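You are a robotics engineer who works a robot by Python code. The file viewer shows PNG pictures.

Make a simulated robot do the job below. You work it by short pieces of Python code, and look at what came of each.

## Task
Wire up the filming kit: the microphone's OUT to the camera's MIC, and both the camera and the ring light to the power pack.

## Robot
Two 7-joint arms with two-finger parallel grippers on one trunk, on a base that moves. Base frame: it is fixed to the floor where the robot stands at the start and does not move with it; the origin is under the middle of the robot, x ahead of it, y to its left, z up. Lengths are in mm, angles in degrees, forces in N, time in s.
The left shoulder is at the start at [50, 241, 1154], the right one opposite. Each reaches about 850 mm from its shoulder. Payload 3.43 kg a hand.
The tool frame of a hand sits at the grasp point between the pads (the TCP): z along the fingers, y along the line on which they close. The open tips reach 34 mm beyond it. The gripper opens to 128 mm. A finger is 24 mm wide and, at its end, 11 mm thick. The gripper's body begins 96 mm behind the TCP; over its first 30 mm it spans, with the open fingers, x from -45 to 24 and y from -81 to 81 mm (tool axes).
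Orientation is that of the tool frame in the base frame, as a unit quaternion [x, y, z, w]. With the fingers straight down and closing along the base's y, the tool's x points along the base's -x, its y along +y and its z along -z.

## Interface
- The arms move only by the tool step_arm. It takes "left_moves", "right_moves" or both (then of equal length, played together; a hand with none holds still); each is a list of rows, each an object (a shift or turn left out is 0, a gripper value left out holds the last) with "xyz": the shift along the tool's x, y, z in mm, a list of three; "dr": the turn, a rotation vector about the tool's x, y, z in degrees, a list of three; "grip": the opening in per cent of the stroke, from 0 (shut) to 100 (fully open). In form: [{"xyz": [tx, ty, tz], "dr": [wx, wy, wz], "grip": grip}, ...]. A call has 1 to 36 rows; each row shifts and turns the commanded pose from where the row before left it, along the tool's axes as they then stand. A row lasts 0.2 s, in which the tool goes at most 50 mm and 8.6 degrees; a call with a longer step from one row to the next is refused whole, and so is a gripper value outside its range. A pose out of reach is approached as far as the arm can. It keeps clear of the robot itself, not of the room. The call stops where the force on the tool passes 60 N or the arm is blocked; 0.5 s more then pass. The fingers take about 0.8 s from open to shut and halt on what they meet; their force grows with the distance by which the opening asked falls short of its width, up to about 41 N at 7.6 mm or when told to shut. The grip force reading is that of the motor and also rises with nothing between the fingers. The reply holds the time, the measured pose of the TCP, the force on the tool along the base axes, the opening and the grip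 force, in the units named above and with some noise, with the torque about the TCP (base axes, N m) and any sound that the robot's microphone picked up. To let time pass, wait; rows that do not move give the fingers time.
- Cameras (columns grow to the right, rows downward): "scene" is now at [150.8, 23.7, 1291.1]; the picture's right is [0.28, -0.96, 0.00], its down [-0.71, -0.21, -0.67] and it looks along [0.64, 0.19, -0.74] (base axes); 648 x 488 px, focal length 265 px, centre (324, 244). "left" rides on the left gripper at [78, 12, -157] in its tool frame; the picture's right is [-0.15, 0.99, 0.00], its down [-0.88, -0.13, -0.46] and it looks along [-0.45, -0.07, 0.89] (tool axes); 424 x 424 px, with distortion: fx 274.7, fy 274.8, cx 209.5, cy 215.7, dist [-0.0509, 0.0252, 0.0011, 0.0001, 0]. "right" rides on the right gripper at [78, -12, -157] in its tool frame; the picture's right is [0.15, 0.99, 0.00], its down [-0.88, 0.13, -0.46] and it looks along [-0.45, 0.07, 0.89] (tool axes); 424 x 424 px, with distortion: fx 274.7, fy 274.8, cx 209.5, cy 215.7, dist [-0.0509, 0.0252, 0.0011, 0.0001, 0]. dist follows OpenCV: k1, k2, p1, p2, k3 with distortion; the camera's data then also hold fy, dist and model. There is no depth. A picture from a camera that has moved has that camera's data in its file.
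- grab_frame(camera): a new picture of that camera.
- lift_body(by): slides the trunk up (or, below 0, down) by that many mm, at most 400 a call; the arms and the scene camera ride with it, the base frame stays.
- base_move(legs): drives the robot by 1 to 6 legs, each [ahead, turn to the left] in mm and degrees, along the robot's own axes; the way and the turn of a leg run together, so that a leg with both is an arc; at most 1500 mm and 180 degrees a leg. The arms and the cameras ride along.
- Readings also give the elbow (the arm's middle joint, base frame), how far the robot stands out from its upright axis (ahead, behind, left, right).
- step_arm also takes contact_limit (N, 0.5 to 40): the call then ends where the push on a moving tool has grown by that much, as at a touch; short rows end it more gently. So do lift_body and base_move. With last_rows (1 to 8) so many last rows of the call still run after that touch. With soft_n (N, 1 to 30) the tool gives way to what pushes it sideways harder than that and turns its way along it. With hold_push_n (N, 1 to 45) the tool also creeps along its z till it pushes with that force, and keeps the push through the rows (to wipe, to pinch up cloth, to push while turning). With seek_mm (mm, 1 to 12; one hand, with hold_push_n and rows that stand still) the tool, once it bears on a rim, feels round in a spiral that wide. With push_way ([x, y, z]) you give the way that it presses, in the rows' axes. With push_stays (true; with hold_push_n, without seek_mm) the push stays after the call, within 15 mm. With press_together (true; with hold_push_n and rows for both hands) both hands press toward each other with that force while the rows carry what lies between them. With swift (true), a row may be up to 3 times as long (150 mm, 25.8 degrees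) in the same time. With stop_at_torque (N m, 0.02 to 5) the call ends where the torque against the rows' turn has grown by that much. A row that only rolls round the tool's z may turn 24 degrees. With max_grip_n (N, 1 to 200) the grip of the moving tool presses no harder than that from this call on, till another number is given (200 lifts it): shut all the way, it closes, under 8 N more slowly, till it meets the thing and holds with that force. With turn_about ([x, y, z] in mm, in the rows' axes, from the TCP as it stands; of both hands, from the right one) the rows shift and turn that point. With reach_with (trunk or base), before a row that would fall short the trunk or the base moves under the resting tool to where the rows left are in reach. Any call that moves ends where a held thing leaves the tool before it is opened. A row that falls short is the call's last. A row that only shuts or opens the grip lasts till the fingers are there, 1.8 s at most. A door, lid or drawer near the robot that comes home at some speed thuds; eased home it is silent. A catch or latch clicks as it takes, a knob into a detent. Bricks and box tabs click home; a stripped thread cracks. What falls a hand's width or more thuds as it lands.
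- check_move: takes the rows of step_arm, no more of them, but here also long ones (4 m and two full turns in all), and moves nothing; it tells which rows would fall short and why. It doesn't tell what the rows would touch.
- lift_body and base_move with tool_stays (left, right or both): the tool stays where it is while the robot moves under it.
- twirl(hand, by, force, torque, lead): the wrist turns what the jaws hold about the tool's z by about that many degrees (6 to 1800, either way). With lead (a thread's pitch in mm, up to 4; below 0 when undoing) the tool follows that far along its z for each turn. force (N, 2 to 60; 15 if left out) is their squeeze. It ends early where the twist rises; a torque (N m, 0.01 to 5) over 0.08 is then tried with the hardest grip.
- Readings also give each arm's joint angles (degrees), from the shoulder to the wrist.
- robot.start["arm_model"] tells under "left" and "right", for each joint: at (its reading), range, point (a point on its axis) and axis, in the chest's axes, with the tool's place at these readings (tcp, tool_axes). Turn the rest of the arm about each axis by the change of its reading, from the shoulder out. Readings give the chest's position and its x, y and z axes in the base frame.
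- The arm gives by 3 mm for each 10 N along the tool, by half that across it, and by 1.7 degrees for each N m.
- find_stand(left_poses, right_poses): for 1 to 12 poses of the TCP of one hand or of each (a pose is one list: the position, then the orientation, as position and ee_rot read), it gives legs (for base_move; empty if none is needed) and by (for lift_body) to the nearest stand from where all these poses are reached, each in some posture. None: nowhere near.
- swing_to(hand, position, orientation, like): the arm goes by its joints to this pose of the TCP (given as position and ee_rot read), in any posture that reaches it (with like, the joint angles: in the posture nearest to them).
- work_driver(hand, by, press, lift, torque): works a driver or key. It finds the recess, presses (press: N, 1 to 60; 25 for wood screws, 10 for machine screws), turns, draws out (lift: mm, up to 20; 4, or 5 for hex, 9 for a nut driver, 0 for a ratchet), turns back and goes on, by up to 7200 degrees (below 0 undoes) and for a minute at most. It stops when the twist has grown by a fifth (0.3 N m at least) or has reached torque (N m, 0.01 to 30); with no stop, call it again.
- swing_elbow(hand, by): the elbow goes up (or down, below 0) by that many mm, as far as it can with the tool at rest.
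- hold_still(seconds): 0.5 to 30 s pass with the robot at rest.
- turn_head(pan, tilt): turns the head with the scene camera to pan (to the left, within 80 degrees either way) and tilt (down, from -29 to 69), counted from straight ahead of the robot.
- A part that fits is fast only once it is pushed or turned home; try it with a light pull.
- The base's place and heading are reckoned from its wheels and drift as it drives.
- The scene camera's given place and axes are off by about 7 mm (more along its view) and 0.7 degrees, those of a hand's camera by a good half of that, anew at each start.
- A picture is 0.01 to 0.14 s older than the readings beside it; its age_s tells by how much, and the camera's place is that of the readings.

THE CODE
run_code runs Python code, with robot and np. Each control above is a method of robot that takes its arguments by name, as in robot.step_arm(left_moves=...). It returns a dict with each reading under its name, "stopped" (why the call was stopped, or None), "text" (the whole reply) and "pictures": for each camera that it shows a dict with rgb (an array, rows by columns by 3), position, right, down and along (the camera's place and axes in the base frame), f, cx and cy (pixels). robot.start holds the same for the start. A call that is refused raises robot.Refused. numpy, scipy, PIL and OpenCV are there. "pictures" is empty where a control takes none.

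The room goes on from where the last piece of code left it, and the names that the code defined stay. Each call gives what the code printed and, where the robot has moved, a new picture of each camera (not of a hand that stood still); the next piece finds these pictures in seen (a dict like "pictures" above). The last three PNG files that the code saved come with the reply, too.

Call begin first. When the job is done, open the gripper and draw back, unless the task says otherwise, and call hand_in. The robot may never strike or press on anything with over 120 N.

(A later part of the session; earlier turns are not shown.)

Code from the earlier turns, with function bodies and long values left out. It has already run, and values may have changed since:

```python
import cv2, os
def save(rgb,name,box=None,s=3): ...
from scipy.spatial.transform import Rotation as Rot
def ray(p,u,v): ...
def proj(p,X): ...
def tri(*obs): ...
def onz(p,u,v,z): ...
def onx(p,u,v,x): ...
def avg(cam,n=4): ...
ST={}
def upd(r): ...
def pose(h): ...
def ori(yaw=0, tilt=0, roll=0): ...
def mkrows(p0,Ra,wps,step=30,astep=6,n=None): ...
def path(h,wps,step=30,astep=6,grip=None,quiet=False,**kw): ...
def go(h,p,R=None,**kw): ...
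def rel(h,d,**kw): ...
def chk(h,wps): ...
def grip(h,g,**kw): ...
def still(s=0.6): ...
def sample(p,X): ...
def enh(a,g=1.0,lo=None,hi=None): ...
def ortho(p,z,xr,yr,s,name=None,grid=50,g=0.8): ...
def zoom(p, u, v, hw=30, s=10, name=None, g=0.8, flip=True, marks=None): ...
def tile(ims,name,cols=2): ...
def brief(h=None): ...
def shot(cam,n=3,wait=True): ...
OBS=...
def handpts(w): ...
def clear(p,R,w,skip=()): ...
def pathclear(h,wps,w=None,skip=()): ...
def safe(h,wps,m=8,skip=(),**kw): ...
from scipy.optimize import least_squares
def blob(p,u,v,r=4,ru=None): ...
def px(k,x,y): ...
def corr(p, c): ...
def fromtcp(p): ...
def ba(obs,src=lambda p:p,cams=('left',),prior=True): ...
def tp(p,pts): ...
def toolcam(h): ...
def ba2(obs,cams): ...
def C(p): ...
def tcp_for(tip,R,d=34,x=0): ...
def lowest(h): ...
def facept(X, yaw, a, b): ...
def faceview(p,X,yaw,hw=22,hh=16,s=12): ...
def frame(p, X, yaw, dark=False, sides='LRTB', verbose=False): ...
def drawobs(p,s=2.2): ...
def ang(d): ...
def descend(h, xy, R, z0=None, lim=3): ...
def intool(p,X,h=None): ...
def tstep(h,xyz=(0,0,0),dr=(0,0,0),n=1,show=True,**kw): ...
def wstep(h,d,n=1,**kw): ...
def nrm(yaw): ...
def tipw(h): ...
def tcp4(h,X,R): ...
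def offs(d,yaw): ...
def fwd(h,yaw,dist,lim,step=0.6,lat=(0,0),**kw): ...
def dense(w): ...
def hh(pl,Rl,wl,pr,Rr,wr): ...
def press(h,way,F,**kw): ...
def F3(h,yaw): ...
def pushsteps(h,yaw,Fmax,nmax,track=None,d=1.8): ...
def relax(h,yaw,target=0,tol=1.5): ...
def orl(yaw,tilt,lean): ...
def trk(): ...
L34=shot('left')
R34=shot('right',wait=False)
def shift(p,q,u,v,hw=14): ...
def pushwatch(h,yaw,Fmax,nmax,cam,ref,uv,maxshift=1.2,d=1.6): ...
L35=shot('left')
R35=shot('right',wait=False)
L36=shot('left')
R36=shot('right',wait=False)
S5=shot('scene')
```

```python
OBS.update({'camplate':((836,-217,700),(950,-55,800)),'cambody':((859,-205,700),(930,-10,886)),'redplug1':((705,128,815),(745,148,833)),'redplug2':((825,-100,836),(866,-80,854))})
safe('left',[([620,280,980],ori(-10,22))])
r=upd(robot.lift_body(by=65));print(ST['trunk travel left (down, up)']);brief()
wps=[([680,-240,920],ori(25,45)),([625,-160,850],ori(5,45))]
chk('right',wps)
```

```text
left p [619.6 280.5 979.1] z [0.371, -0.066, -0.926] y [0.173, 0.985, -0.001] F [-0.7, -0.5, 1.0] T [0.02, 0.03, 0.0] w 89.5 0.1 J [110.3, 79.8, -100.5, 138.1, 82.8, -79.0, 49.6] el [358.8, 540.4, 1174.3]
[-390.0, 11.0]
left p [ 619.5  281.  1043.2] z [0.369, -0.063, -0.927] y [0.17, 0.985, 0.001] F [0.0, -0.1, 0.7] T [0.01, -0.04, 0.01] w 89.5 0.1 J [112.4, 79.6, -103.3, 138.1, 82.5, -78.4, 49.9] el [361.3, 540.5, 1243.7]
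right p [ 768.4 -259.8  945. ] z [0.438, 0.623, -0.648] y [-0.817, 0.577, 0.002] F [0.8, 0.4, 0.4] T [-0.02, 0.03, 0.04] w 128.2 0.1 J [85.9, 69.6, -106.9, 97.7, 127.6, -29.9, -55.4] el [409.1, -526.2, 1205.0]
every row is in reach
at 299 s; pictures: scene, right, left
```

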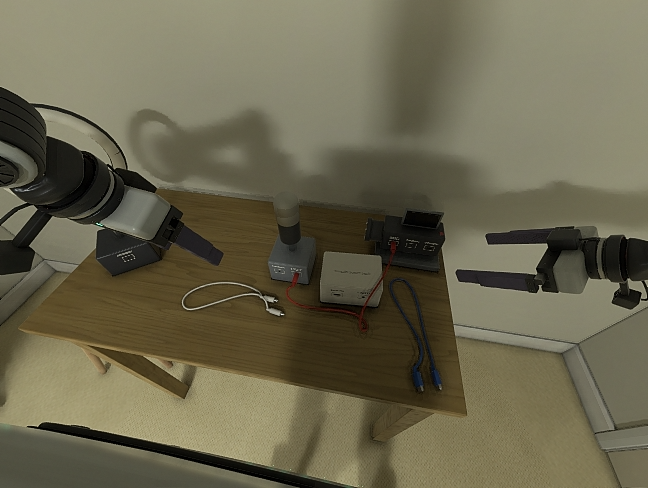

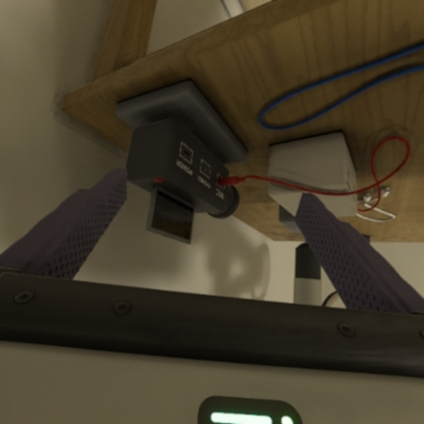

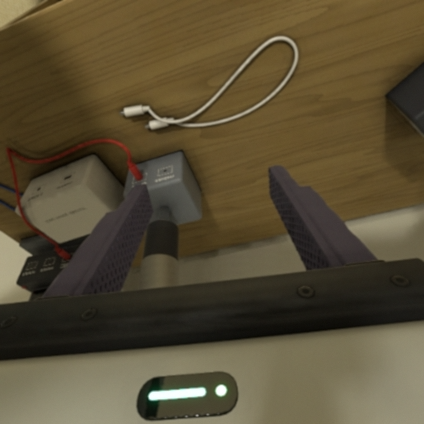

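```python
safe('right',[([690,-240,920],ori(25,45)),([630,-165,845],ori(5,40))],grip=80)
R38=shot('right',5)
safe('right',[([650,-165,822],ori(5,56))])
R39=shot('right',5)
m=proj(C(R38),[[560,-165,787]])[0];m2=proj(C(R39),[[560,-165,787]])[0];print(m,m2,C(R39)['position'])
tile([zoom(R38,m[0],m[1]+10,70,6),zoom(R39,m2[0],m2[1],80,5)],'a.png')
```

```text
right p [ 631. -164.  847.] z [0.643, 0.053, -0.764] y [-0.088, 0.996, -0.004] F [0.3, 0.3, -0.3] T [-0.02, -0.02, -0.02] w 101.8 0.0 J [63.2, 49.6, -108.6, 133.7, 8.1, -77.7, 96.7] el [472.0, -463.1, 1111.5]
right p [ 649.6 -166.3  822. ] z [0.827, 0.067, -0.558] y [-0.081, 0.997, -0.0] F [-0.5, -0.6, 0.1] T [0.0, 0.01, -0.01] w 101.8 0.0 J [52.6, 47.3, -112.5, 125.1, -21.2, -77.8, 106.5] el [460.9, -457.3, 1072.6]
[254.1  50.2] [277.4  83.6] [ 480.5 -193.7  844.2]
at 304 s; pictures: scene, right, a.png
```

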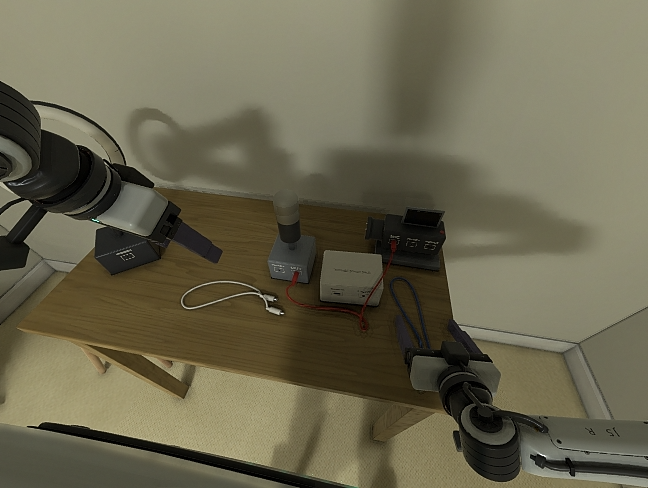

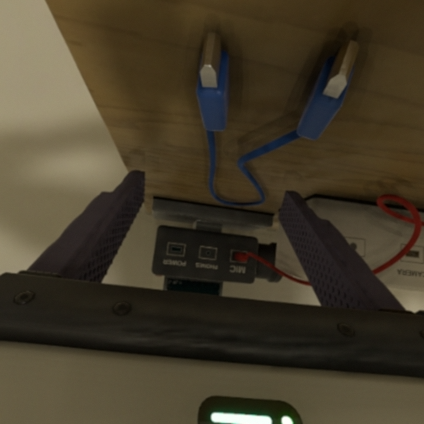

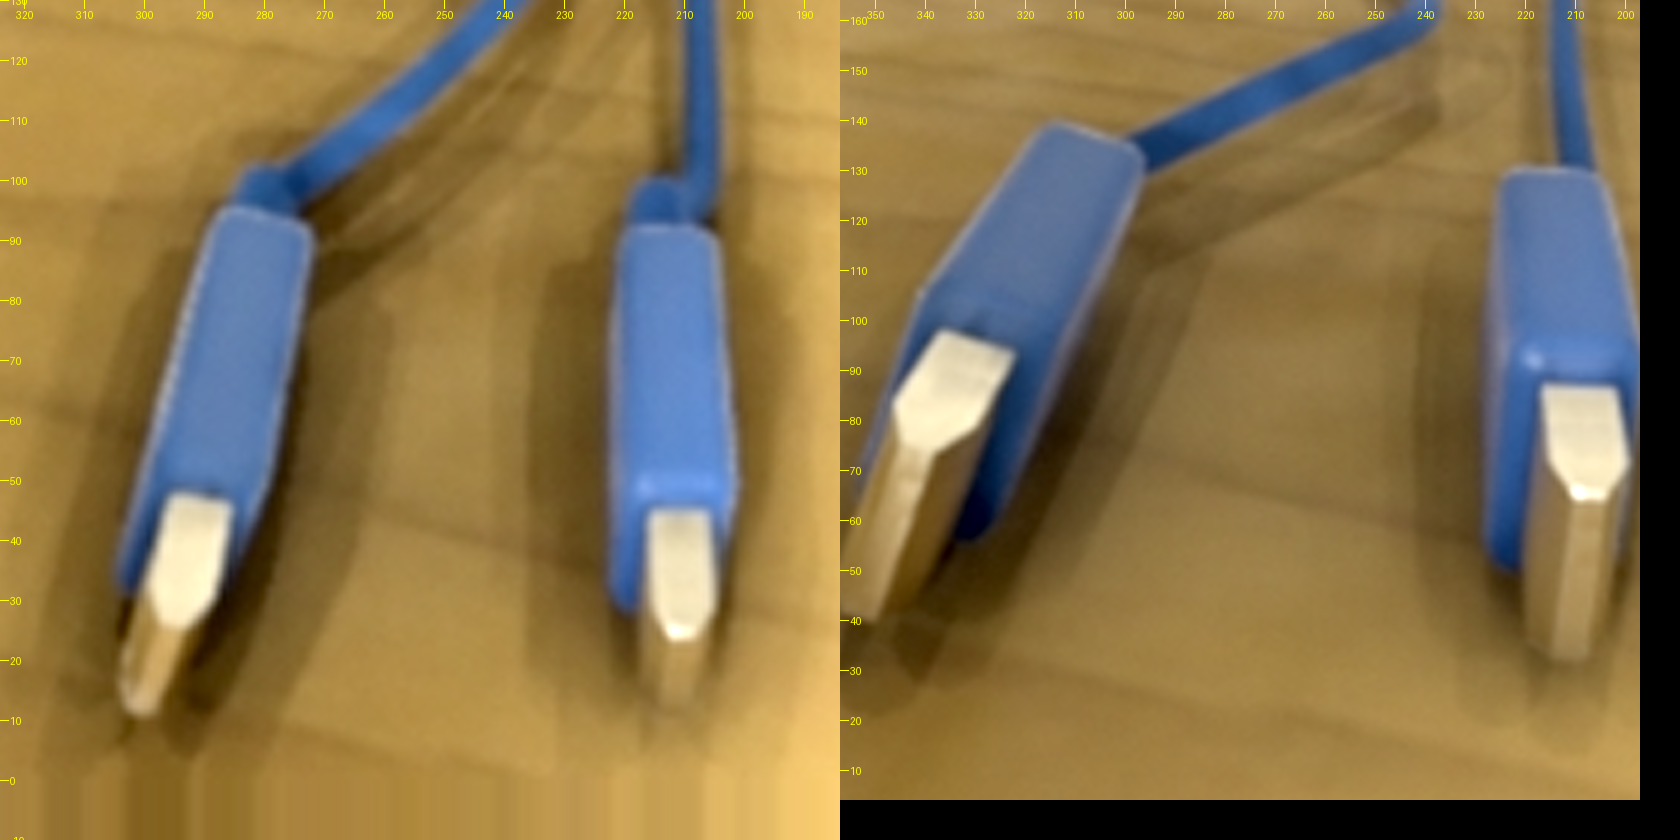

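```python
a,b=C(R38),C(R39)
B={}
for n,u,v in[('1 topfront',(210,48.5),(209.5,92)),('1 toprear',(213,91.5),(215,129)),('1 tiptop',(210.7,24),(207.5,65)),('1 bladebase',(210.8,45),(209.3,87)),('1 botfrontL',(221,29),(225.5,51)),('2 toprear',(280.5,93),(308,136)),('2 tiptop',(294,26),(340,75)),('2 bladebase',(290.7,47.3),(329.5,96)),('2 tipbot',(301,11.5),(353.5,41))]:
    B[n],e=tri((a,*u),(b,*v));print(n,B[n],e)
print(ang(B['1 tiptop']-B['1 toprear']),ang(B['2 tiptop']-B['2 toprear']))
print('thick',np.linalg.norm(onz(b,224.5,126,B['1 toprear'][2])-onz(b,204.5,126,B['1 toprear'][2])),'blade',np.linalg.norm(onz(b,217,86.5,B['1 bladebase'][2])-onz(b,201.7,86.5,B['1 bladebase'][2])))
print(onx(b,211,33,B['1 tiptop'][0]))
```

```text
1 topfront [ 558.8 -186.8  795.7] [0.2 0.2]
1 toprear [ 581.9 -180.5  796.5] [0.4 0.4]
1 tiptop [ 549.  -188.9  793.9] [0.5 0.5]
1 bladebase [ 557.8 -186.9  794.7] [0.5 0.5]
1 botfrontL [ 557.9 -183.2  781.2] [0.5 0.5]
2 toprear [ 572.9 -145.9  796.3] [0.4 0.4]
2 tiptop [ 540.8 -154.4  794. ] [0.4 0.4]
2 bladebase [ 549.6 -151.7  794.4] [0.5 0.5]
2 tipbot [ 540.3 -151.1  783.3] [0.5 0.5]
(np.float64(-165.8), np.float64(-4.3), np.float64(34.0)) (np.float64(-165.2), np.float64(-4.0), np.float64(33.2))
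thick 7.9545611641986005 blade 4.787260300435553
[ 549.  -189.6  783.9]
at 304 s; pictures: none, as the robot has not moved
```

```python
R=ori(14.5,2)
safe('right',[([620,-165,860],ori(8,35)),(tcp_for([566,-166.2,815],R),R)],grip=0)
R40=shot('right')
ortho(C(R40),796,(520,620),(-220,-110),8,'a.png',grid=10)
print(pose('right')[0]+pose('right')[1].apply([0,0,34]))
```

```text
right p [ 563.6 -165.9  850.6] z [0.032, 0.016, -0.999] y [-0.252, 0.968, 0.008] F [0.1, 0.9, 0.3] T [0.01, 0.01, 0.01] w 0.0 27.9 J [75.7, 47.2, -103.0, 126.7, 65.9, -76.4, 68.7] el [503.0, -455.3, 1158.1]
[ 564.9 -165.3  816.4]
at 307 s; pictures: scene, right, a.png
```

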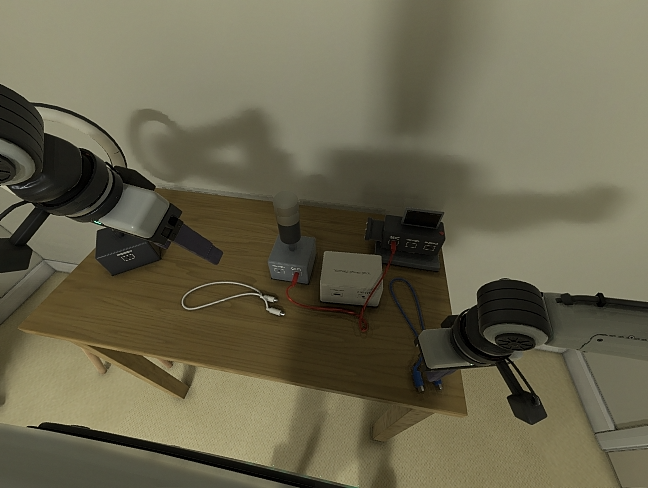

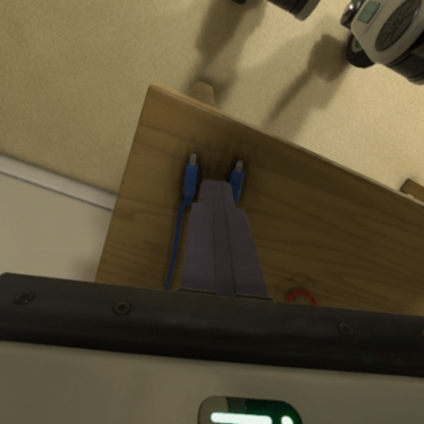

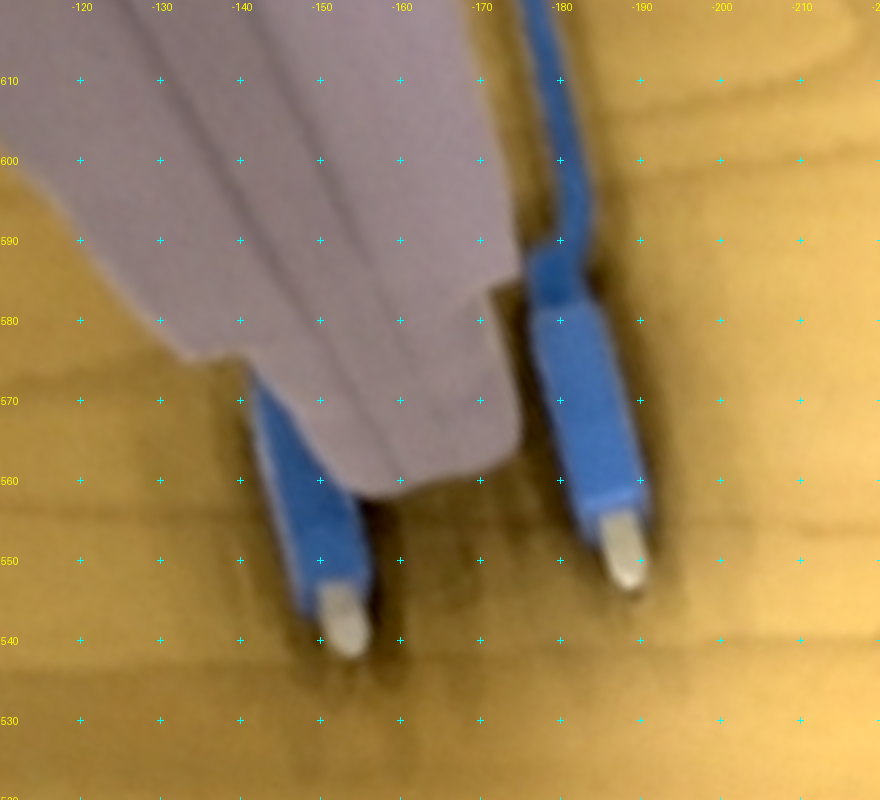

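```python
go('right',tcp_for([564.5,-166.3,791.5],R),R,step=3,contact_limit=3)
R41=shot('right')
r=upd(robot.step_arm(right_moves=[{'grip':g} for g in(4,8,12,16,20,24,28,32)]));brief('right')
R42=shot('right')
wstep('right',[0,0,25],n=4)
R43=shot('right')
tile([zoom(p,215,190,60,5) for p in(R41,R42,R43)],'a.png',3)
```

```text
right p [ 565.2 -168.5  824.5] z [0.034, 0.004, -0.999] y [-0.25, 0.968, -0.004] F [-0.3, 0.0, 0.4] T [-0.01, 0.0, -0.02] w 0.0 28.8 J [75.4, 46.1, -106.4, 124.7, 63.6, -73.9, 69.3] el [503.2, -449.5, 1149.9]
right p [ 563.9 -168.8  826.1] z [0.036, 0.005, -0.999] y [-0.252, 0.968, -0.005] F [0.4, 0.0, 0.4] T [-0.01, 0.0, 0.0] w 40.8 0.0 J [75.5, 46.1, -106.4, 124.8, 63.6, -74.0, 69.3] el [503.2, -449.5, 1149.9]
right p [ 564.6 -167.2  849. ] z [0.036, 0.005, -0.999] y [-0.252, 0.968, -0.005] F [-0.4, -0.2, 0.2] T [0.0, 0.0, -0.01] w 40.8 0.0 J [77.1, 46.8, -105.0, 126.6, 65.7, -75.7, 69.4] el [504.0, -454.8, 1165.1]
at 314 s; pictures: scene, right, a.png
```

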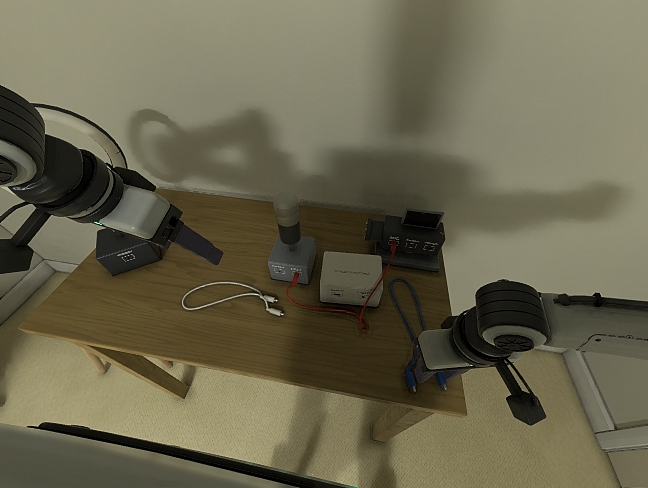

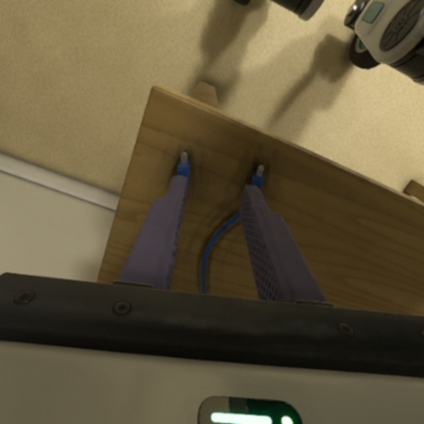

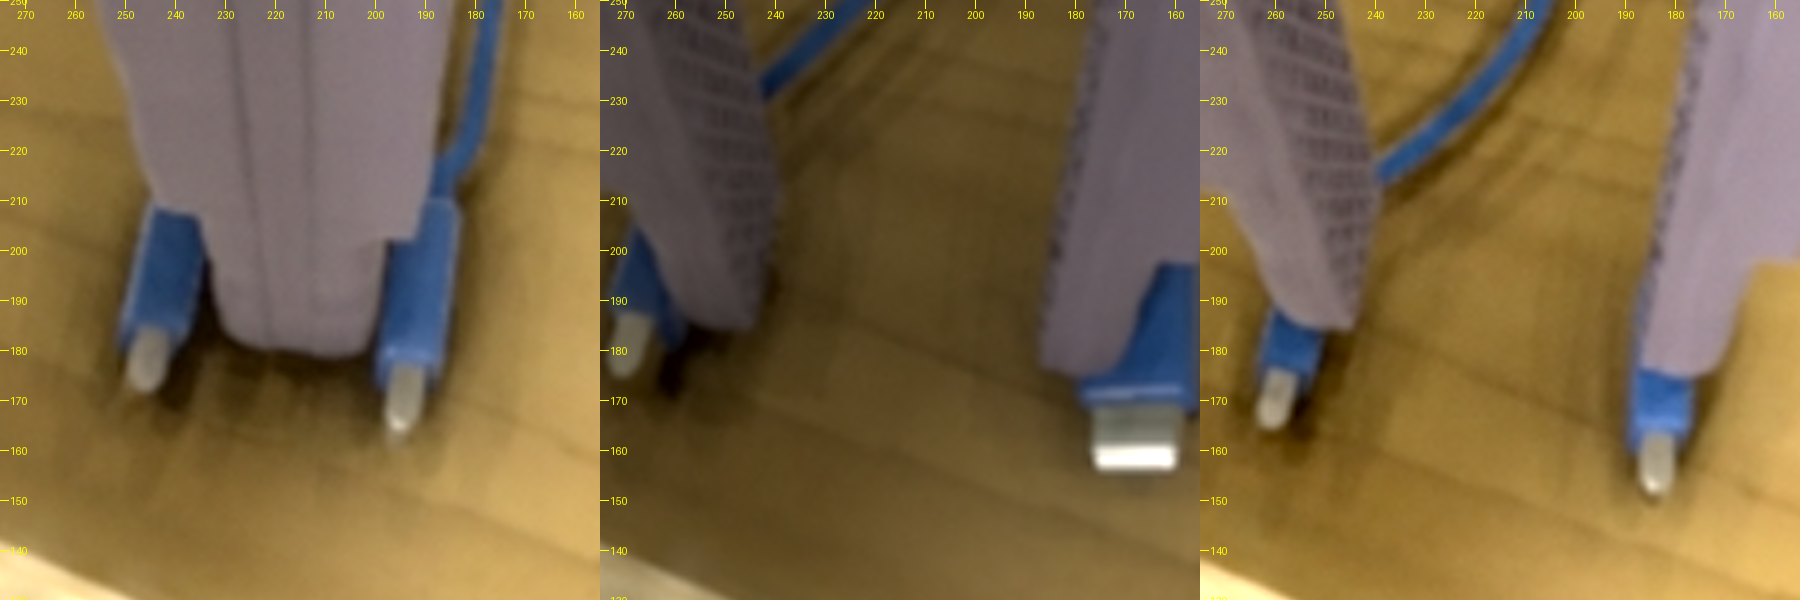

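```python
AM=robot.start['arm_model']
def fk(h,q,full=False):
    m=AM[h];Rm=np.eye(3);t=np.zeros(3);pts=[]
    for i in range(7):
        Ri=Rot.from_rotvec(np.array(m['axis'][i])/np.linalg.norm(m['axis'][i])*(q[i]-m['at'][i]),degrees=True).as_matrix();c=np.array(m['point'][i])
        pts.append(Rm@c+t);t=Rm@(c-Ri@c)+t;Rm=Rm@Ri
    Cx=np.array(ST['chest axes']).T;c0=np.array(ST['chest position'])
    p=Cx@(Rm@np.array(m['tcp'])+t)+c0;Rt=Rot.from_matrix(Cx@Rm@np.array(m['tool_axes']).T)
    return (p,Rt,[Cx@x+c0 for x in pts]) if full else (p,Rt)
def ik(h,p,R,q0,dz=0):
    lo,hi=np.array(AM[h]['range']).T;q0=np.array(q0,float);p=np.array(p,float)-[0,0,dz]
    def f(q):
        a,b=fk(h,q);return np.concatenate([a-p,(b*R.inv()).as_rotvec(degrees=True)*4,(q-q0)*0.01])
    s=least_squares(f,q0);return s.x,np.linalg.norm(s.fun[:6])
def follow(h,wps,q0=None,dz=0):
    q=np.array(q0 or ST[h+'_joint angles'],float);p,R=fk(h,q);p=p+[0,0,dz]
    for w in wps:
        for row in mkrows(p,R,[w],40,15):
            p=p+R.apply(row['xyz']);R=R*Rot.from_rotvec(row['dr'],degrees=True);q,e=ik(h,p,R,q,dz)
        print(np.round(p),q.round(),round(e,1))
print(fk('right',ST['right_joint angles'])[0],pose('right')[0])
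Rins=orl(-2,20,90)
print(Rins.apply([0,0,1]),Rins.apply([1,0,0]))
wps=[([565,-150,880],ori(100,0)),([570,-140,850],ori(194.5,18)),([620,-130,950],ori(100,18)),([700,-130,950],ori(0,20)),([760,-200,900],orl(0,20,45)),(tcp_for([830,-180,846],Rins),Rins)]
follow('right',wps,dz=-65)
```

```text
[ 565.7 -168.8  848.9] [ 564.7 -167.2  849. ]
[ 0.4  0.9 -0. ] [-0.9  0.4 -0. ]
[ 565. -150.  880.] [  93.   44. -101.  130.   86.  -81.  -14.] 0.0
[ 570. -140.  850.] [  86.   35. -101.  110.   98.  -88. -120.] 0.0
[ 620. -130.  950.] [ 97.  51. -95. 118. 105. -74. -35.] 0.0
[ 700. -130.  950.] [101.  38. -99. 117.  77. -80.  81.] 0.0
[ 760. -200.  900.] [ 74.  65. -87. 101. 113. -39.  27.] 0.0
[ 817. -212.  846.] [ 41.  40. -56.  50. 164. -67. -26.] 0.0
at 314 s; pictures: none, as the robot has not moved
```

```python
def sols(h,p,R,dz,q0,nJ3=7):
    lo,hi=np.array(AM[h]['range']).T;out=[]
    p=np.array(p,float)-[0,0,dz]
    for j3 in np.linspace(-140,-20,nJ3):
        def f(q):
            a,b=fk(h,q);return np.concatenate([a-p,(b*R.inv()).as_rotvec(degrees=True)*4,[(q[2]-j3)*1.0],(q-q0)*0.001])
        s=least_squares(f,np.array(q0,float))
        if np.linalg.norm(s.fun[:6])<1:
            el=fk(h,s.x,True)[2][3]+[0,0,dz];out.append((s.x.round(),round(float(np.minimum(s.x-lo,hi-s.x).min())),el.round()))
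    return out
for tl in(20,35):
  for dz in(0,-100,-220):
    Rins=orl(-2,tl,90);print('tilt',tl,'dz',dz)
    for o in sols('right',tcp_for([835,-180,846],Rins),Rins,dz,[41,40,-56,50,164,-67,-26]): print('  ',*o)
```

```text
tilt 20 dz 0
   [  53.   20. -140.    7.  243.  -89.  -41.] -79 [ 514. -338. 1030.]
   [  52.   21. -120.    7.  223.  -88.  -40.] -59 [ 514. -338. 1030.]
   [  51.   21. -100.    7.  204.  -87.  -39.] -40 [ 514. -338. 1030.]
   [ 50.  21. -80.   8. 184. -87. -38.] -20 [ 514. -338. 1030.]
   [ 48.  21. -60.   8. 164. -87. -37.] 0 [ 514. -338. 1030.]
   [ 47.  20. -40.   8. 145. -87. -35.] 6 [ 514. -338. 1030.]
   [ 47.  19. -20.   8. 125. -88. -34.] 6 [ 514. -338. 1030.]
tilt 20 dz -100
   [  81.   40. -140.   56.  233.  -73.  -52.] -69 [ 527. -431. 1065.]
   [  73.   45. -120.   56.  217.  -67.  -46.] -53 [ 506. -449. 1041.]
   [  64.   47. -100.   56.  201.  -64.  -39.] -37 [ 487. -457. 1015.]
   [ 54.  47. -80.  56. 184. -62. -31.] -20 [ 470. -456.  988.]
   [ 44.  45. -60.  56. 168. -63. -23.] -4 [ 456. -449.  959.]
   [ 36.  40. -40.  56. 149. -65. -15.] 15 [ 445. -431.  929.]
   [ 31.  32. -20.  56. 130. -71.  -8.] 34 [ 439. -402.  900.]
tilt 20 dz -220
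   [ 101.   50. -140.   75.  225.  -62.  -44.] -61 [ 494. -473. 1023.]
   [  90.   55. -120.   75.  210.  -57.  -35.] -46 [ 476. -489.  989.]
   [  78.   58. -100.   75.  196.  -54.  -27.] -32 [ 462. -496.  957.]
   [ 65.  58. -80.  75. 182. -53. -18.] -18 [ 451. -496.  925.]
   [ 52.  56. -60.  75. 166. -53.  -9.] -2 [ 442. -489.  891.]
   [ 42.  50. -40.  75. 150. -57.   1.] 14 [ 436. -472.  853.]
   [ 34.  41. -20.  75. 130. -64.  11.] 34 [ 435. -440.  811.]
tilt 35 dz 0
   [  68.   35. -140.   56.  254.  -69.  -71.] -90 [ 521. -412. 1105.]
   [  60.   40. -120.   56.  237.  -61.  -67.] -73 [ 495. -431. 1086.]
   [  51.   43. -100.   56.  220.  -56.  -61.] -56 [ 470. -440. 1064.]
   [ 41.  43. -80.  56. 202. -52. -53.] -38 [ 447. -440. 1040.]
   [ 32.  40. -60.  56. 182. -50. -44.] -18 [ 426. -431. 1015.]
   [ 25.  35. -40.  56. 161. -52. -34.] 3 [ 408. -412.  988.]
   [ 19.  28. -20.  56. 138. -56. -24.] 26 [ 396. -381.  963.]
tilt 35 dz -100
   [  85.   48. -140.   79.  249.  -57.  -72.] -85 [ 502. -464. 1085.]
   [  74.   53. -120.   79.  235.  -49.  -67.] -71 [ 474. -482. 1055.]
   [  61.   56. -100.   79.  220.  -43.  -59.] -56 [ 450. -490. 1025.]
   [ 48.  56. -80.  79. 203. -39. -50.] -39 [ 429. -490.  996.]
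   [ 36.  53. -60.  79. 184. -37. -37.] -20 [ 409. -482.  964.]
   [ 25.  48. -40.  79. 161. -38. -22.] 3 [ 391. -463.  927.]
   [ 17.  37. -20.  79. 135. -45.  -6.] 29 [ 376. -426.  885.]
tilt 35 dz -220
   [ 105.   58. -140.   95.  242.  -43.  -64.] -78 [ 457. -501. 1028.]
   [  91.   64. -120.   95.  228.  -36.  -56.] -64 [ 438. -514.  992.]
   [  76.   66. -100.   95.  214.  -31.  -47.] -50 [ 424. -519.  961.]
   [ 61.  66. -80.  95. 198. -28. -35.] -34 [ 412. -519.  932.]
   [ 46.  64. -60.  95. 179. -27. -20.] -15 [ 401. -514.  900.]
   [ 32.  58. -40.  95. 155. -29.  -2.] 9 [ 391. -500.  861.]
   [ 22.  48. -20.  95. 129. -37.  16.] 35 [ 383. -468.  808.]
at 314 s; pictures: none, as the robot has not moved
```

```python
def plugframe(head,roll):
    # columns: axis a, thin t (left when on edge), wide w (up when on edge)
    return Rot.from_euler('z',head,degrees=True)*Rot.from_euler('x',roll,degrees=True)
RA_in_plug=ori(180,15)          # holder: from +w, wrist toward the blade
def RB_in_plug(side,tilt=30): return Rot.from_euler('x',side*90,degrees=True)*ori(0,tilt)
for head,roll,X in[(150,45,[660,-30,960]),(120,40,[680,-20,980]),(180,45,[640,-40,950])]:
    Pf=plugframe(head,roll);RA=Pf*RA_in_plug;RB=Pf*RB_in_plug(-1)
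    pA=tcp_for(np.array(X)+Pf.apply([5,0,-4]),RA);pB=tcp_for(np.array(X)+Pf.apply([-19,-9,0]),RB)
    print(head,roll,'zA',RA.apply([0,0,1]).round(2).tolist(),'zB',RB.apply([0,0,1]).round(2).tolist(),'hh',hh(pA,RA,8,pB,RB,30).round(1))
    print({k:round(v) for k,v in clear(pA,RA,8).items() if v<60},{k:round(v) for k,v in clear(pB,RB,30).items() if v<60})
    follow('left',[([600,0,980],ori(0,15)),([552,-142,825],ori(14.5,15)),(pA,RA)])
    follow('right',[([700,-260,980],ori(60,15)),(pB,RB)])
```

```text
150 45 zA [-0.12, -0.72, -0.68] zB [-0.13, 0.78, -0.61] hh 7.8
{'michead': 21} {}
[600.  -0. 980.] [ 100.   13. -101.  118.   80.  -82.  107.] 0.0
[ 552. -142.  825.] [  79.  -20. -113.   85.   68.  -79.  127.] 0.0
[658.  -5. 980.] [ 76.  40. -86. 103. 112. -52.  27.] 0.0
[ 700. -260.  980.] [ 91.  63. -93. 108.  94. -73. -16.] 0.0
[684. -61. 974.] [  68.   46.  -78.   96.  121.  -59. -129.] 0.0
120 40 zA [-0.41, -0.53, -0.74] zB [0.32, 0.76, -0.56] hh 7.8
{'michead': 14} {}
[600.  -0. 980.] [ 100.   13. -101.  118.   80.  -82.  107.] 0.0
[ 552. -142.  825.] [  79.  -20. -113.   85.   68.  -79.  127.] 0.0
[ 689.    1. 1002.] [ 79.  23. -80.  74. 120. -84.  -6.] 0.0
[ 700. -260.  980.] [ 91.  63. -93. 108.  94. -73. -16.] 0.0
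[684. -59. 993.] [ 78.  58. -95. 121.  82. -24. -74.] 0.0
180 45 zA [0.26, -0.68, -0.68] zB [-0.5, 0.61, -0.61] hh 7.8
{} {'camscreen': 55}
[600.  -0. 980.] [ 100.   13. -101.  118.   80.  -82.  107.] 0.0
[ 552. -142.  825.] [  79.  -20. -113.   85.   68.  -79.  127.] 0.0
[626. -20. 970.] [  90.   41. -109.  127.   53.  -32.  111.] 0.0
[ 700. -260.  980.] [ 91.  63. -93. 108.  94. -73. -16.] 0.0
[676. -54. 964.] [  71.   29.  -78.   71.  126.  -88. -155.] 0.0
at 314 s; pictures: none, as the robot has not moved
```

```python
safe('right',[([590,-180,900],ori(14.5,10))],grip=90)
R44=shot('right')
ortho(C(R44),796,(520,640),(-235,-95),7,'a.png',grid=10)
safe('right',[([680,-300,980],ori(55,25))])
chk('left',[([600,0,980],ori(0,15)),([548,-142,825],ori(14.5,15))])
chk('left',[([600,0,980],ori(0,15)),([558,-195,825],ori(14.5,15))])
```

```text
right p [ 591.7 -181.4  900.7] z [0.169, 0.048, -0.985] y [-0.253, 0.967, 0.004] F [-0.4, 0.1, -0.5] T [-0.04, 0.02, -0.01] w 115.0 0.1 J [81.9, 53.5, -100.9, 132.3, 65.1, -76.3, 67.6] el [480.0, -477.7, 1188.4]
right p [ 680.  -299.8  979.5] z [0.238, 0.346, -0.907] y [-0.821, 0.571, 0.003] F [0.0, 0.0, 0.3] T [-0.01, 0.01, 0.0] w 115.0 0.0 J [88.0, 77.8, -92.6, 113.7, 97.0, -62.7, -21.9] el [369.2, -539.7, 1215.3]
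every row is in reach
left hand would fall short: row 9, 10 (row 9: the arm would meet the robot's body; short by 17.0 mm and 1.0 degrees; no clear posture reaches the last pose from here; it does with the tool turned by [-14.0, -4.0, -4.0] degrees about the base axes; with reach_with the robot looks for a place from which the rows are in reach)
at 318 s; pictures: scene, right, a.png
```

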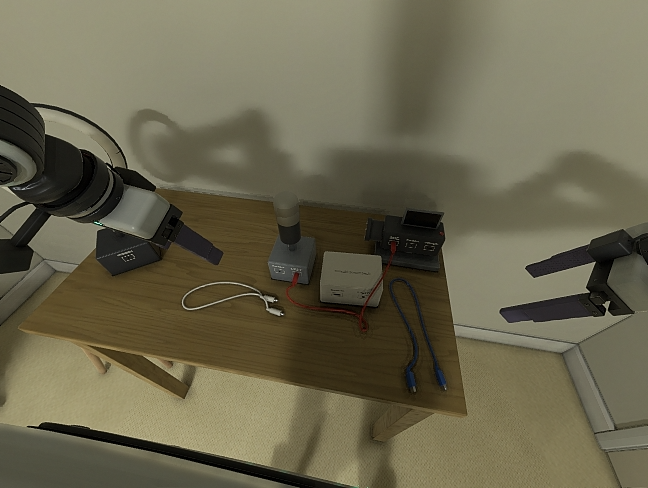

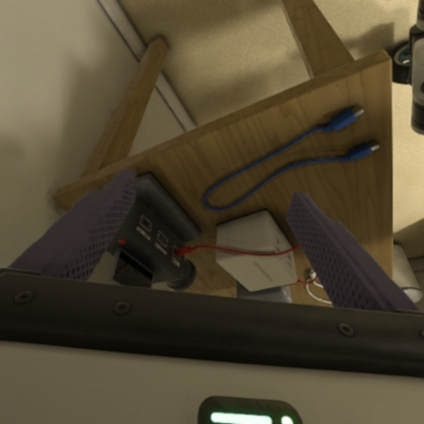

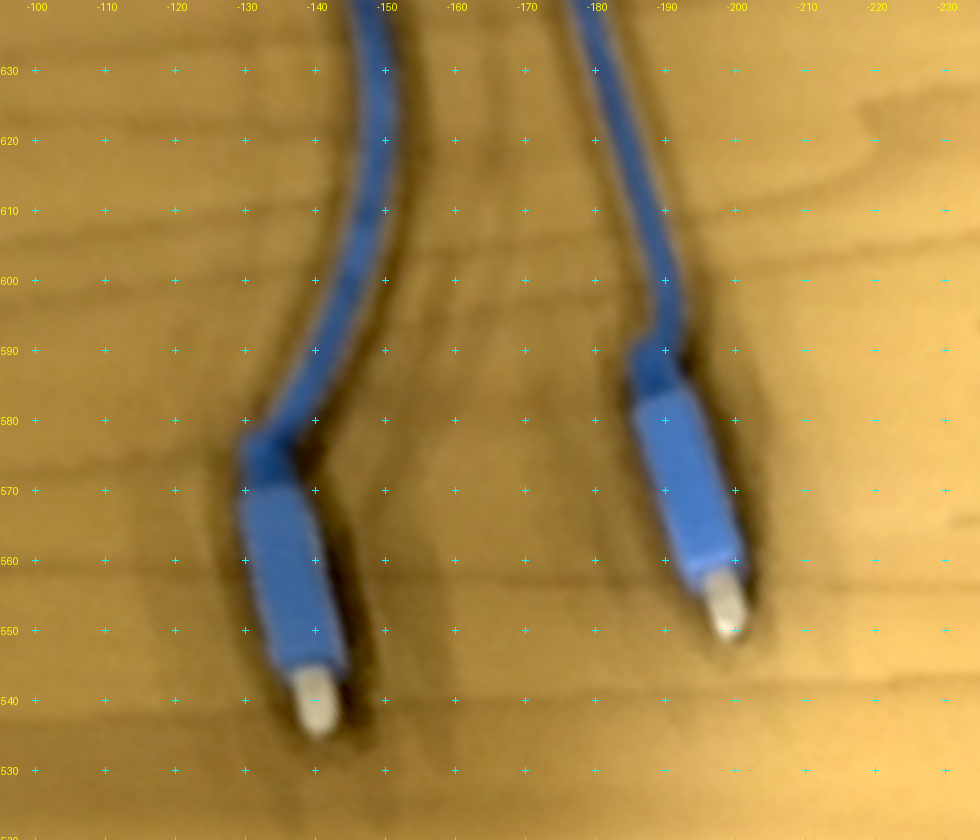

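```python
R=ori(12.5,15)
safe('left',[([600,100,1000],ori(0,18)),([570,-80,920],ori(10,15)),(tcp_for([541,-140,812],R),R)],grip=20)
L45=shot('left')
ortho(C(L45),796,(510,600),(-180,-100),9,'a.png',grid=10)
```

```text
Traceback (most recent call last):
  File "code82", line 3, in <module>
    safe('left',[([600,100,1000],ori(0,18)),([570,-80,920],ori(10,15)),(tcp_for([541,-140,812],R),R)],grip=20)
    ~~~~^^^^^^^^^^^^^^^^^^^^^^^^^^^^^^^^^^^^^^^^^^^^^^^^^^^^^^^^^^^^^^^^^^^^^^^^^^^^^^^^^^^^^^^^^^^^^^^^^^^^^^
  File "code19", line 44, in safe
    if not t.startswith('every row is in reach'): raise Exception(t)
                                                  ^^^^^^^^^^^^^^^^^^
Exception: left hand would fall short: row 13 (row 13: the arm would meet the robot's body; short by 19.0 mm and 0.0 degrees; the last pose is in reach with the trunk moved by -50.0 mm; with reach_with the robot looks for a place from which the rows are in reach)
at 318 s; pictures: scene
```

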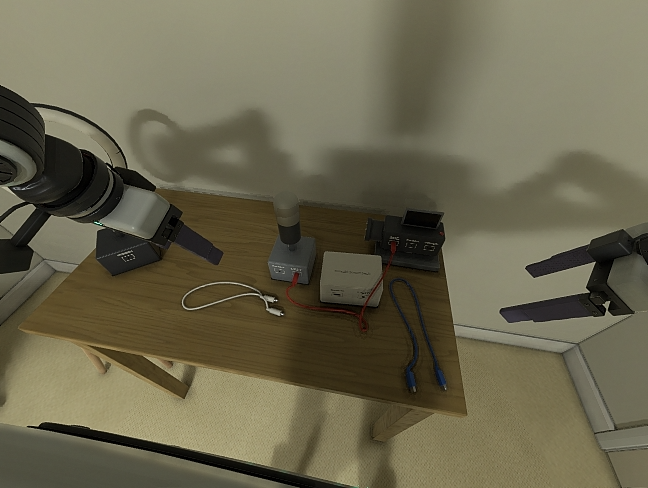

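```python
r=upd(robot.base_move(legs=[[-65,0]]));print(ST['robot x, y, heading'],ST['chest position'])
R=ori(12.5,15)
safe('right',[([680,-320,980],ori(55,25))])
safe('left',[([600,100,1000],ori(0,18)),([570,-80,920],ori(10,15)),(tcp_for([541,-140,812],R),R)],grip=20)
L45=shot('left')
ortho(C(L45),796,(510,600),(-180,-100),9,'a.png',grid=10)
```

```text
[170.5, 0.5, -0.0] [171.2, 0.1, 1218.4]
right p [ 680.3 -319.1  979.3] z [0.239, 0.347, -0.907] y [-0.821, 0.571, 0.002] F [-0.3, -0.1, -0.3] T [-0.04, -0.01, -0.03] w 115.0 0.1 J [86.7, 68.9, -90.5, 97.1, 100.8, -64.7, -30.3] el [347.3, -523.8, 1213.8]
left p [ 532.8 -143.5  844.4] z [0.251, 0.057, -0.966] y [-0.217, 0.976, 0.002] F [-0.2, -0.1, 0.1] T [-0.01, 0.01, 0.03] w 25.7 0.0 J [80.0, -17.3, -109.3, 80.4, 68.9, -78.9, 116.5] el [508.8, 126.4, 1164.8]
at 325 s; pictures: scene, right, left, a.png
```

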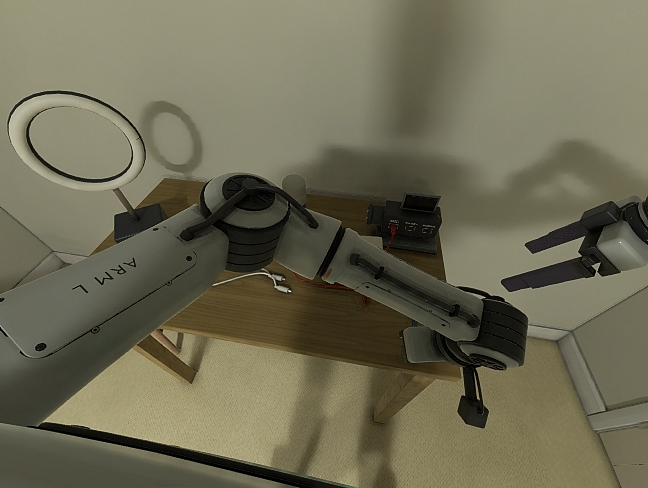

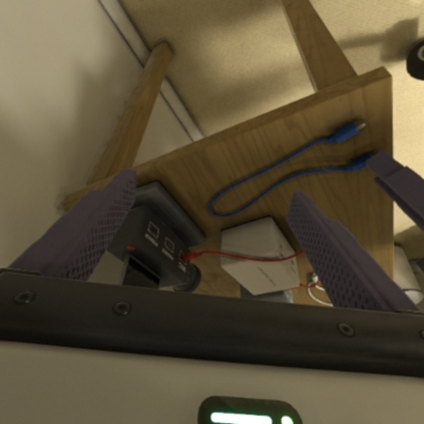

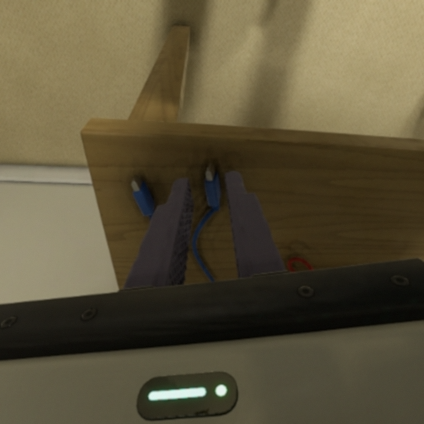

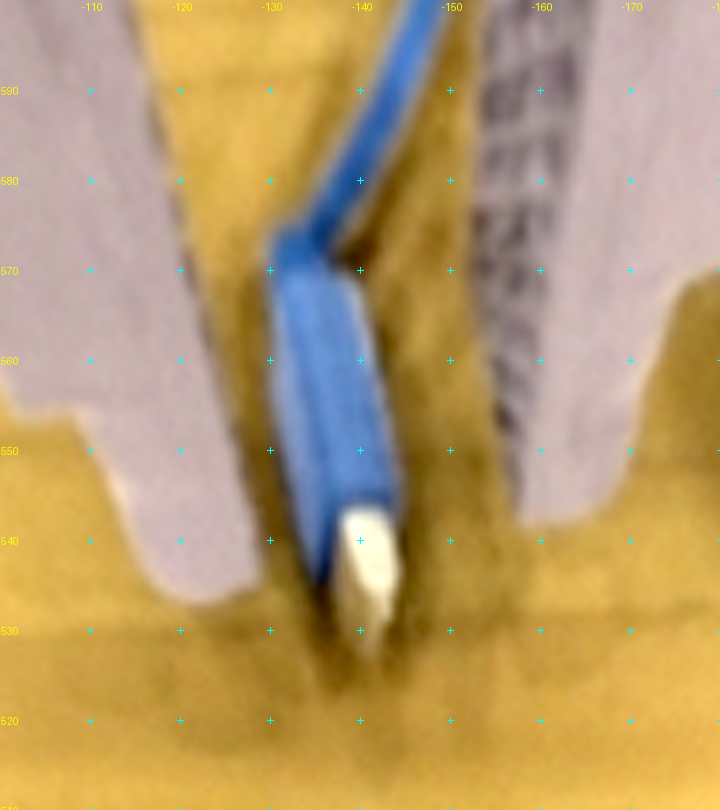

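```python
descend('left',[541,-140.8],R)
wstep('left',[0,0,1.2],show=False)
L46=shot('left')
grip('left',0,max_grip_n=200)
L47=shot('left');PA=pose('left');zt=lowest('left')
wstep('left',[0,0,35],n=5)
L48=shot('left')
tile([zoom(p,210,200,40,7) for p in(L46,L47,L48)],'a.png',3)
```

```text
left p [ 532.  -144.2  815.9] z [0.251, 0.057, -0.966] y [-0.215, 0.977, 0.002] F [-1.0, -0.1, 0.4] T [-0.01, 0.01, -0.01] w 25.7 0.1 J [72.4, -16.8, -107.3, 77.2, 61.6, -80.9, 114.1] el [498.0, 132.7, 1124.6]
  >> ["stopped in row 10 (left hand): the force on the tool changed by as much as was asked; the commanded pose now lies on the row's line, as far along as the tool got"]
left p [ 532.  -144.3  815.9] z [0.251, 0.057, -0.966] y [-0.215, 0.977, 0.002] F [-1.1, 0.3, 0.1] T [-0.01, 0.05, 0.02] w 25.7 0.1 J [72.4, -16.8, -107.3, 77.2, 61.6, -80.9, 114.1] el [498.0, 132.7, 1124.6]
lowest 779.9214871200816 tip [ 540.5 -142.4  783. ]
left p [ 532.5 -142.9  816.8] z [0.251, 0.057, -0.966] y [-0.215, 0.977, 0.002] F [-0.1, -0.2, -0.2] T [0.04, -0.02, -0.03] w 8.2 41.0 J [72.5, -16.8, -107.2, 77.3, 61.7, -81.0, 114.1] el [499.0, 131.6, 1128.5]
left p [ 531.  -142.5  853.7] z [0.251, 0.057, -0.966] y [-0.215, 0.977, 0.002] F [-0.5, -0.2, 0.5] T [-0.05, 0.01, 0.03] w 8.2 41.1 J [75.6, -15.9, -103.4, 81.3, 63.7, -85.0, 114.6] el [503.6, 135.5, 1144.1]
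at 334 s; pictures: scene, left, a.png
```

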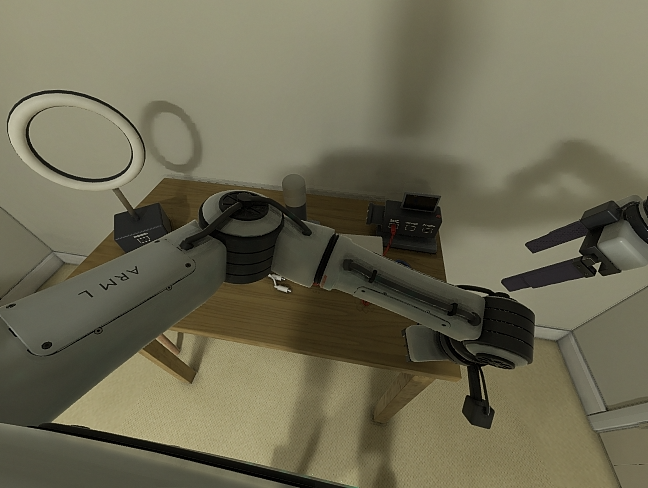

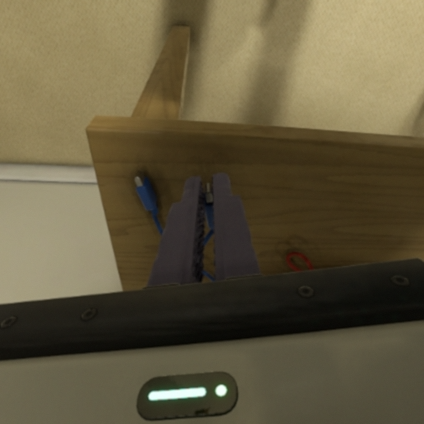

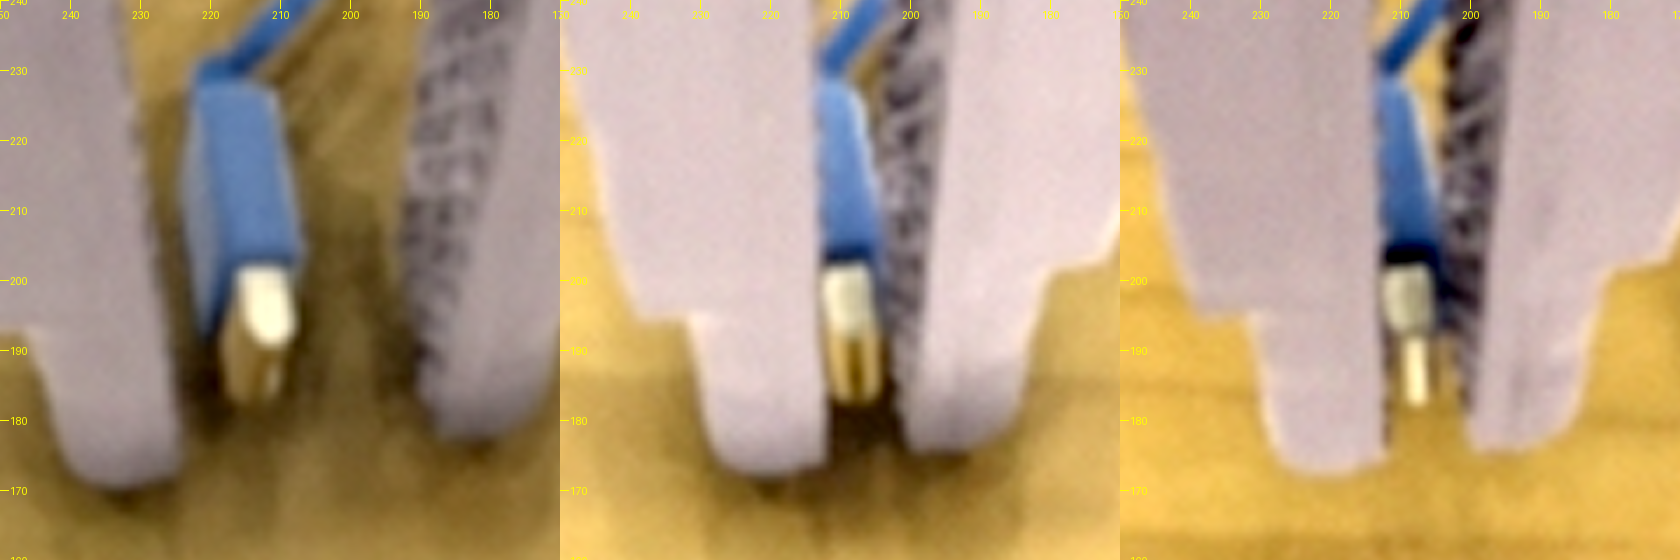

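```python
O=onz(C(L47),208.8,202.3,794)-[0,0,6];print(O,onz(C(L47),207.5,192.3,794))
Oin=intool(L47,O);PinA=L47['left_R'].inv()*plugframe(192.5,0);print(Oin,(PinA*RA_in_plug).as_rotvec(degrees=True))
def plugpose(): p,R=pose('left');return p+R.apply(Oin),R*PinA
Pf=plugframe(150,45);X=np.array([630,-50,950.]);RA=Pf*PinA.inv();pA=X-RA.apply(Oin)
safe('left',[([560,-120,930],ori(5,15)),(pA,RA)],step=12,astep=3)
Op,Pp=plugpose();RB=Pp*RB_in_plug(-1)
def Bpose(back=0,a=-9.5,depth=3):
    # front fingertip corner at a (along the plug), depth beyond its mid-plane
    corner=Op+Pp.apply([a,-depth,0]);return corner-RB.apply([-12,0,34+back])
print('zB',RB.apply([0,0,1]),'t',Pp.apply([0,1,0]),[hh(*pose('left'),8,Bpose(b),RB,34).round(1) for b in(0,15,40)])
follow('right',[([690,-250,1020],ori(100,20)),(Bpose(45),RB),(Bpose(0),RB)])
chk('right',[([690,-250,1020],ori(100,20)),(Bpose(45),RB),(Bpose(0),RB)])
```

```text
[ 545.1 -140.8  788. ] [ 536.1 -142.4  794. ]
[-4.9 -0.7 31.1] [ 0.1 -0.1 -0.1]
left p [629.  -26.1 968.6] z [-0.114, -0.724, -0.68] y [0.362, 0.608, -0.707] F [0.4, -0.1, 0.1] T [0.01, 0.02, 0.02] w 8.1 40.6 J [67.2, 31.8, -74.8, 91.9, 105.2, -59.5, 24.3] el [477.7, 388.0, 1121.6]
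zB [-0.1  0.8 -0.6] t [-0.4 -0.6  0.7] [np.float64(7.4), np.float64(15.3), np.float64(30.8)]
[ 690. -250. 1020.] [ 92.  50. -90.  81. 110. -85. -70.] 0.0
[ 660. -117.  992.] [  70.   47.  -75.   85.  126.  -68. -138.] 0.0
[654. -82. 964.] [  68.   44.  -77.   85.  123.  -63. -136.] 0.0
every row is in reach
at 340 s; pictures: scene, left
```

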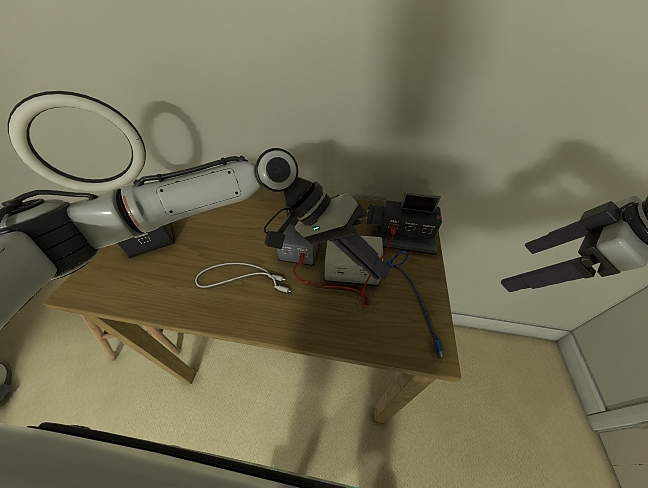

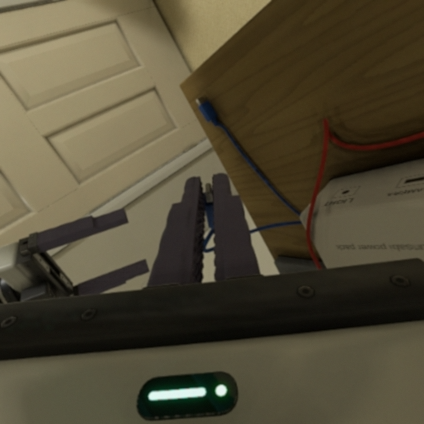

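```python
safe('right',[([690,-250,1020],ori(100,20)),(Bpose(60),RB),(Bpose(30),RB)],grip=28,step=20)
R49=shot('right');L49=shot('left',wait=False)
def plugmarks(Op,Pp): return Op+Pp.apply([[a,t,w] for a in(0,-26) for t in(-4,4) for w in(-8,8)]+[[10,0,6],[10,0,-6]])
tile([zoom(R49,215,175,50,8,marks=proj(C(R49),plugmarks(Op,Pp))),zoom(L49,190,215,50,8,marks=proj(C(L49),plugmarks(Op,Pp)))],'a.png')
```

```text
right p [ 657.9 -104.   981. ] z [-0.117, 0.778, -0.617] y [-0.346, -0.615, -0.709] F [0.7, 0.3, 0.3] T [-0.02, -0.02, 0.02] w 35.8 0.1 J [69.8, 46.4, -76.9, 85.1, 125.7, -66.1, -138.0] el [435.7, -450.7, 1147.1]
at 346 s; pictures: scene, right, a.png
```

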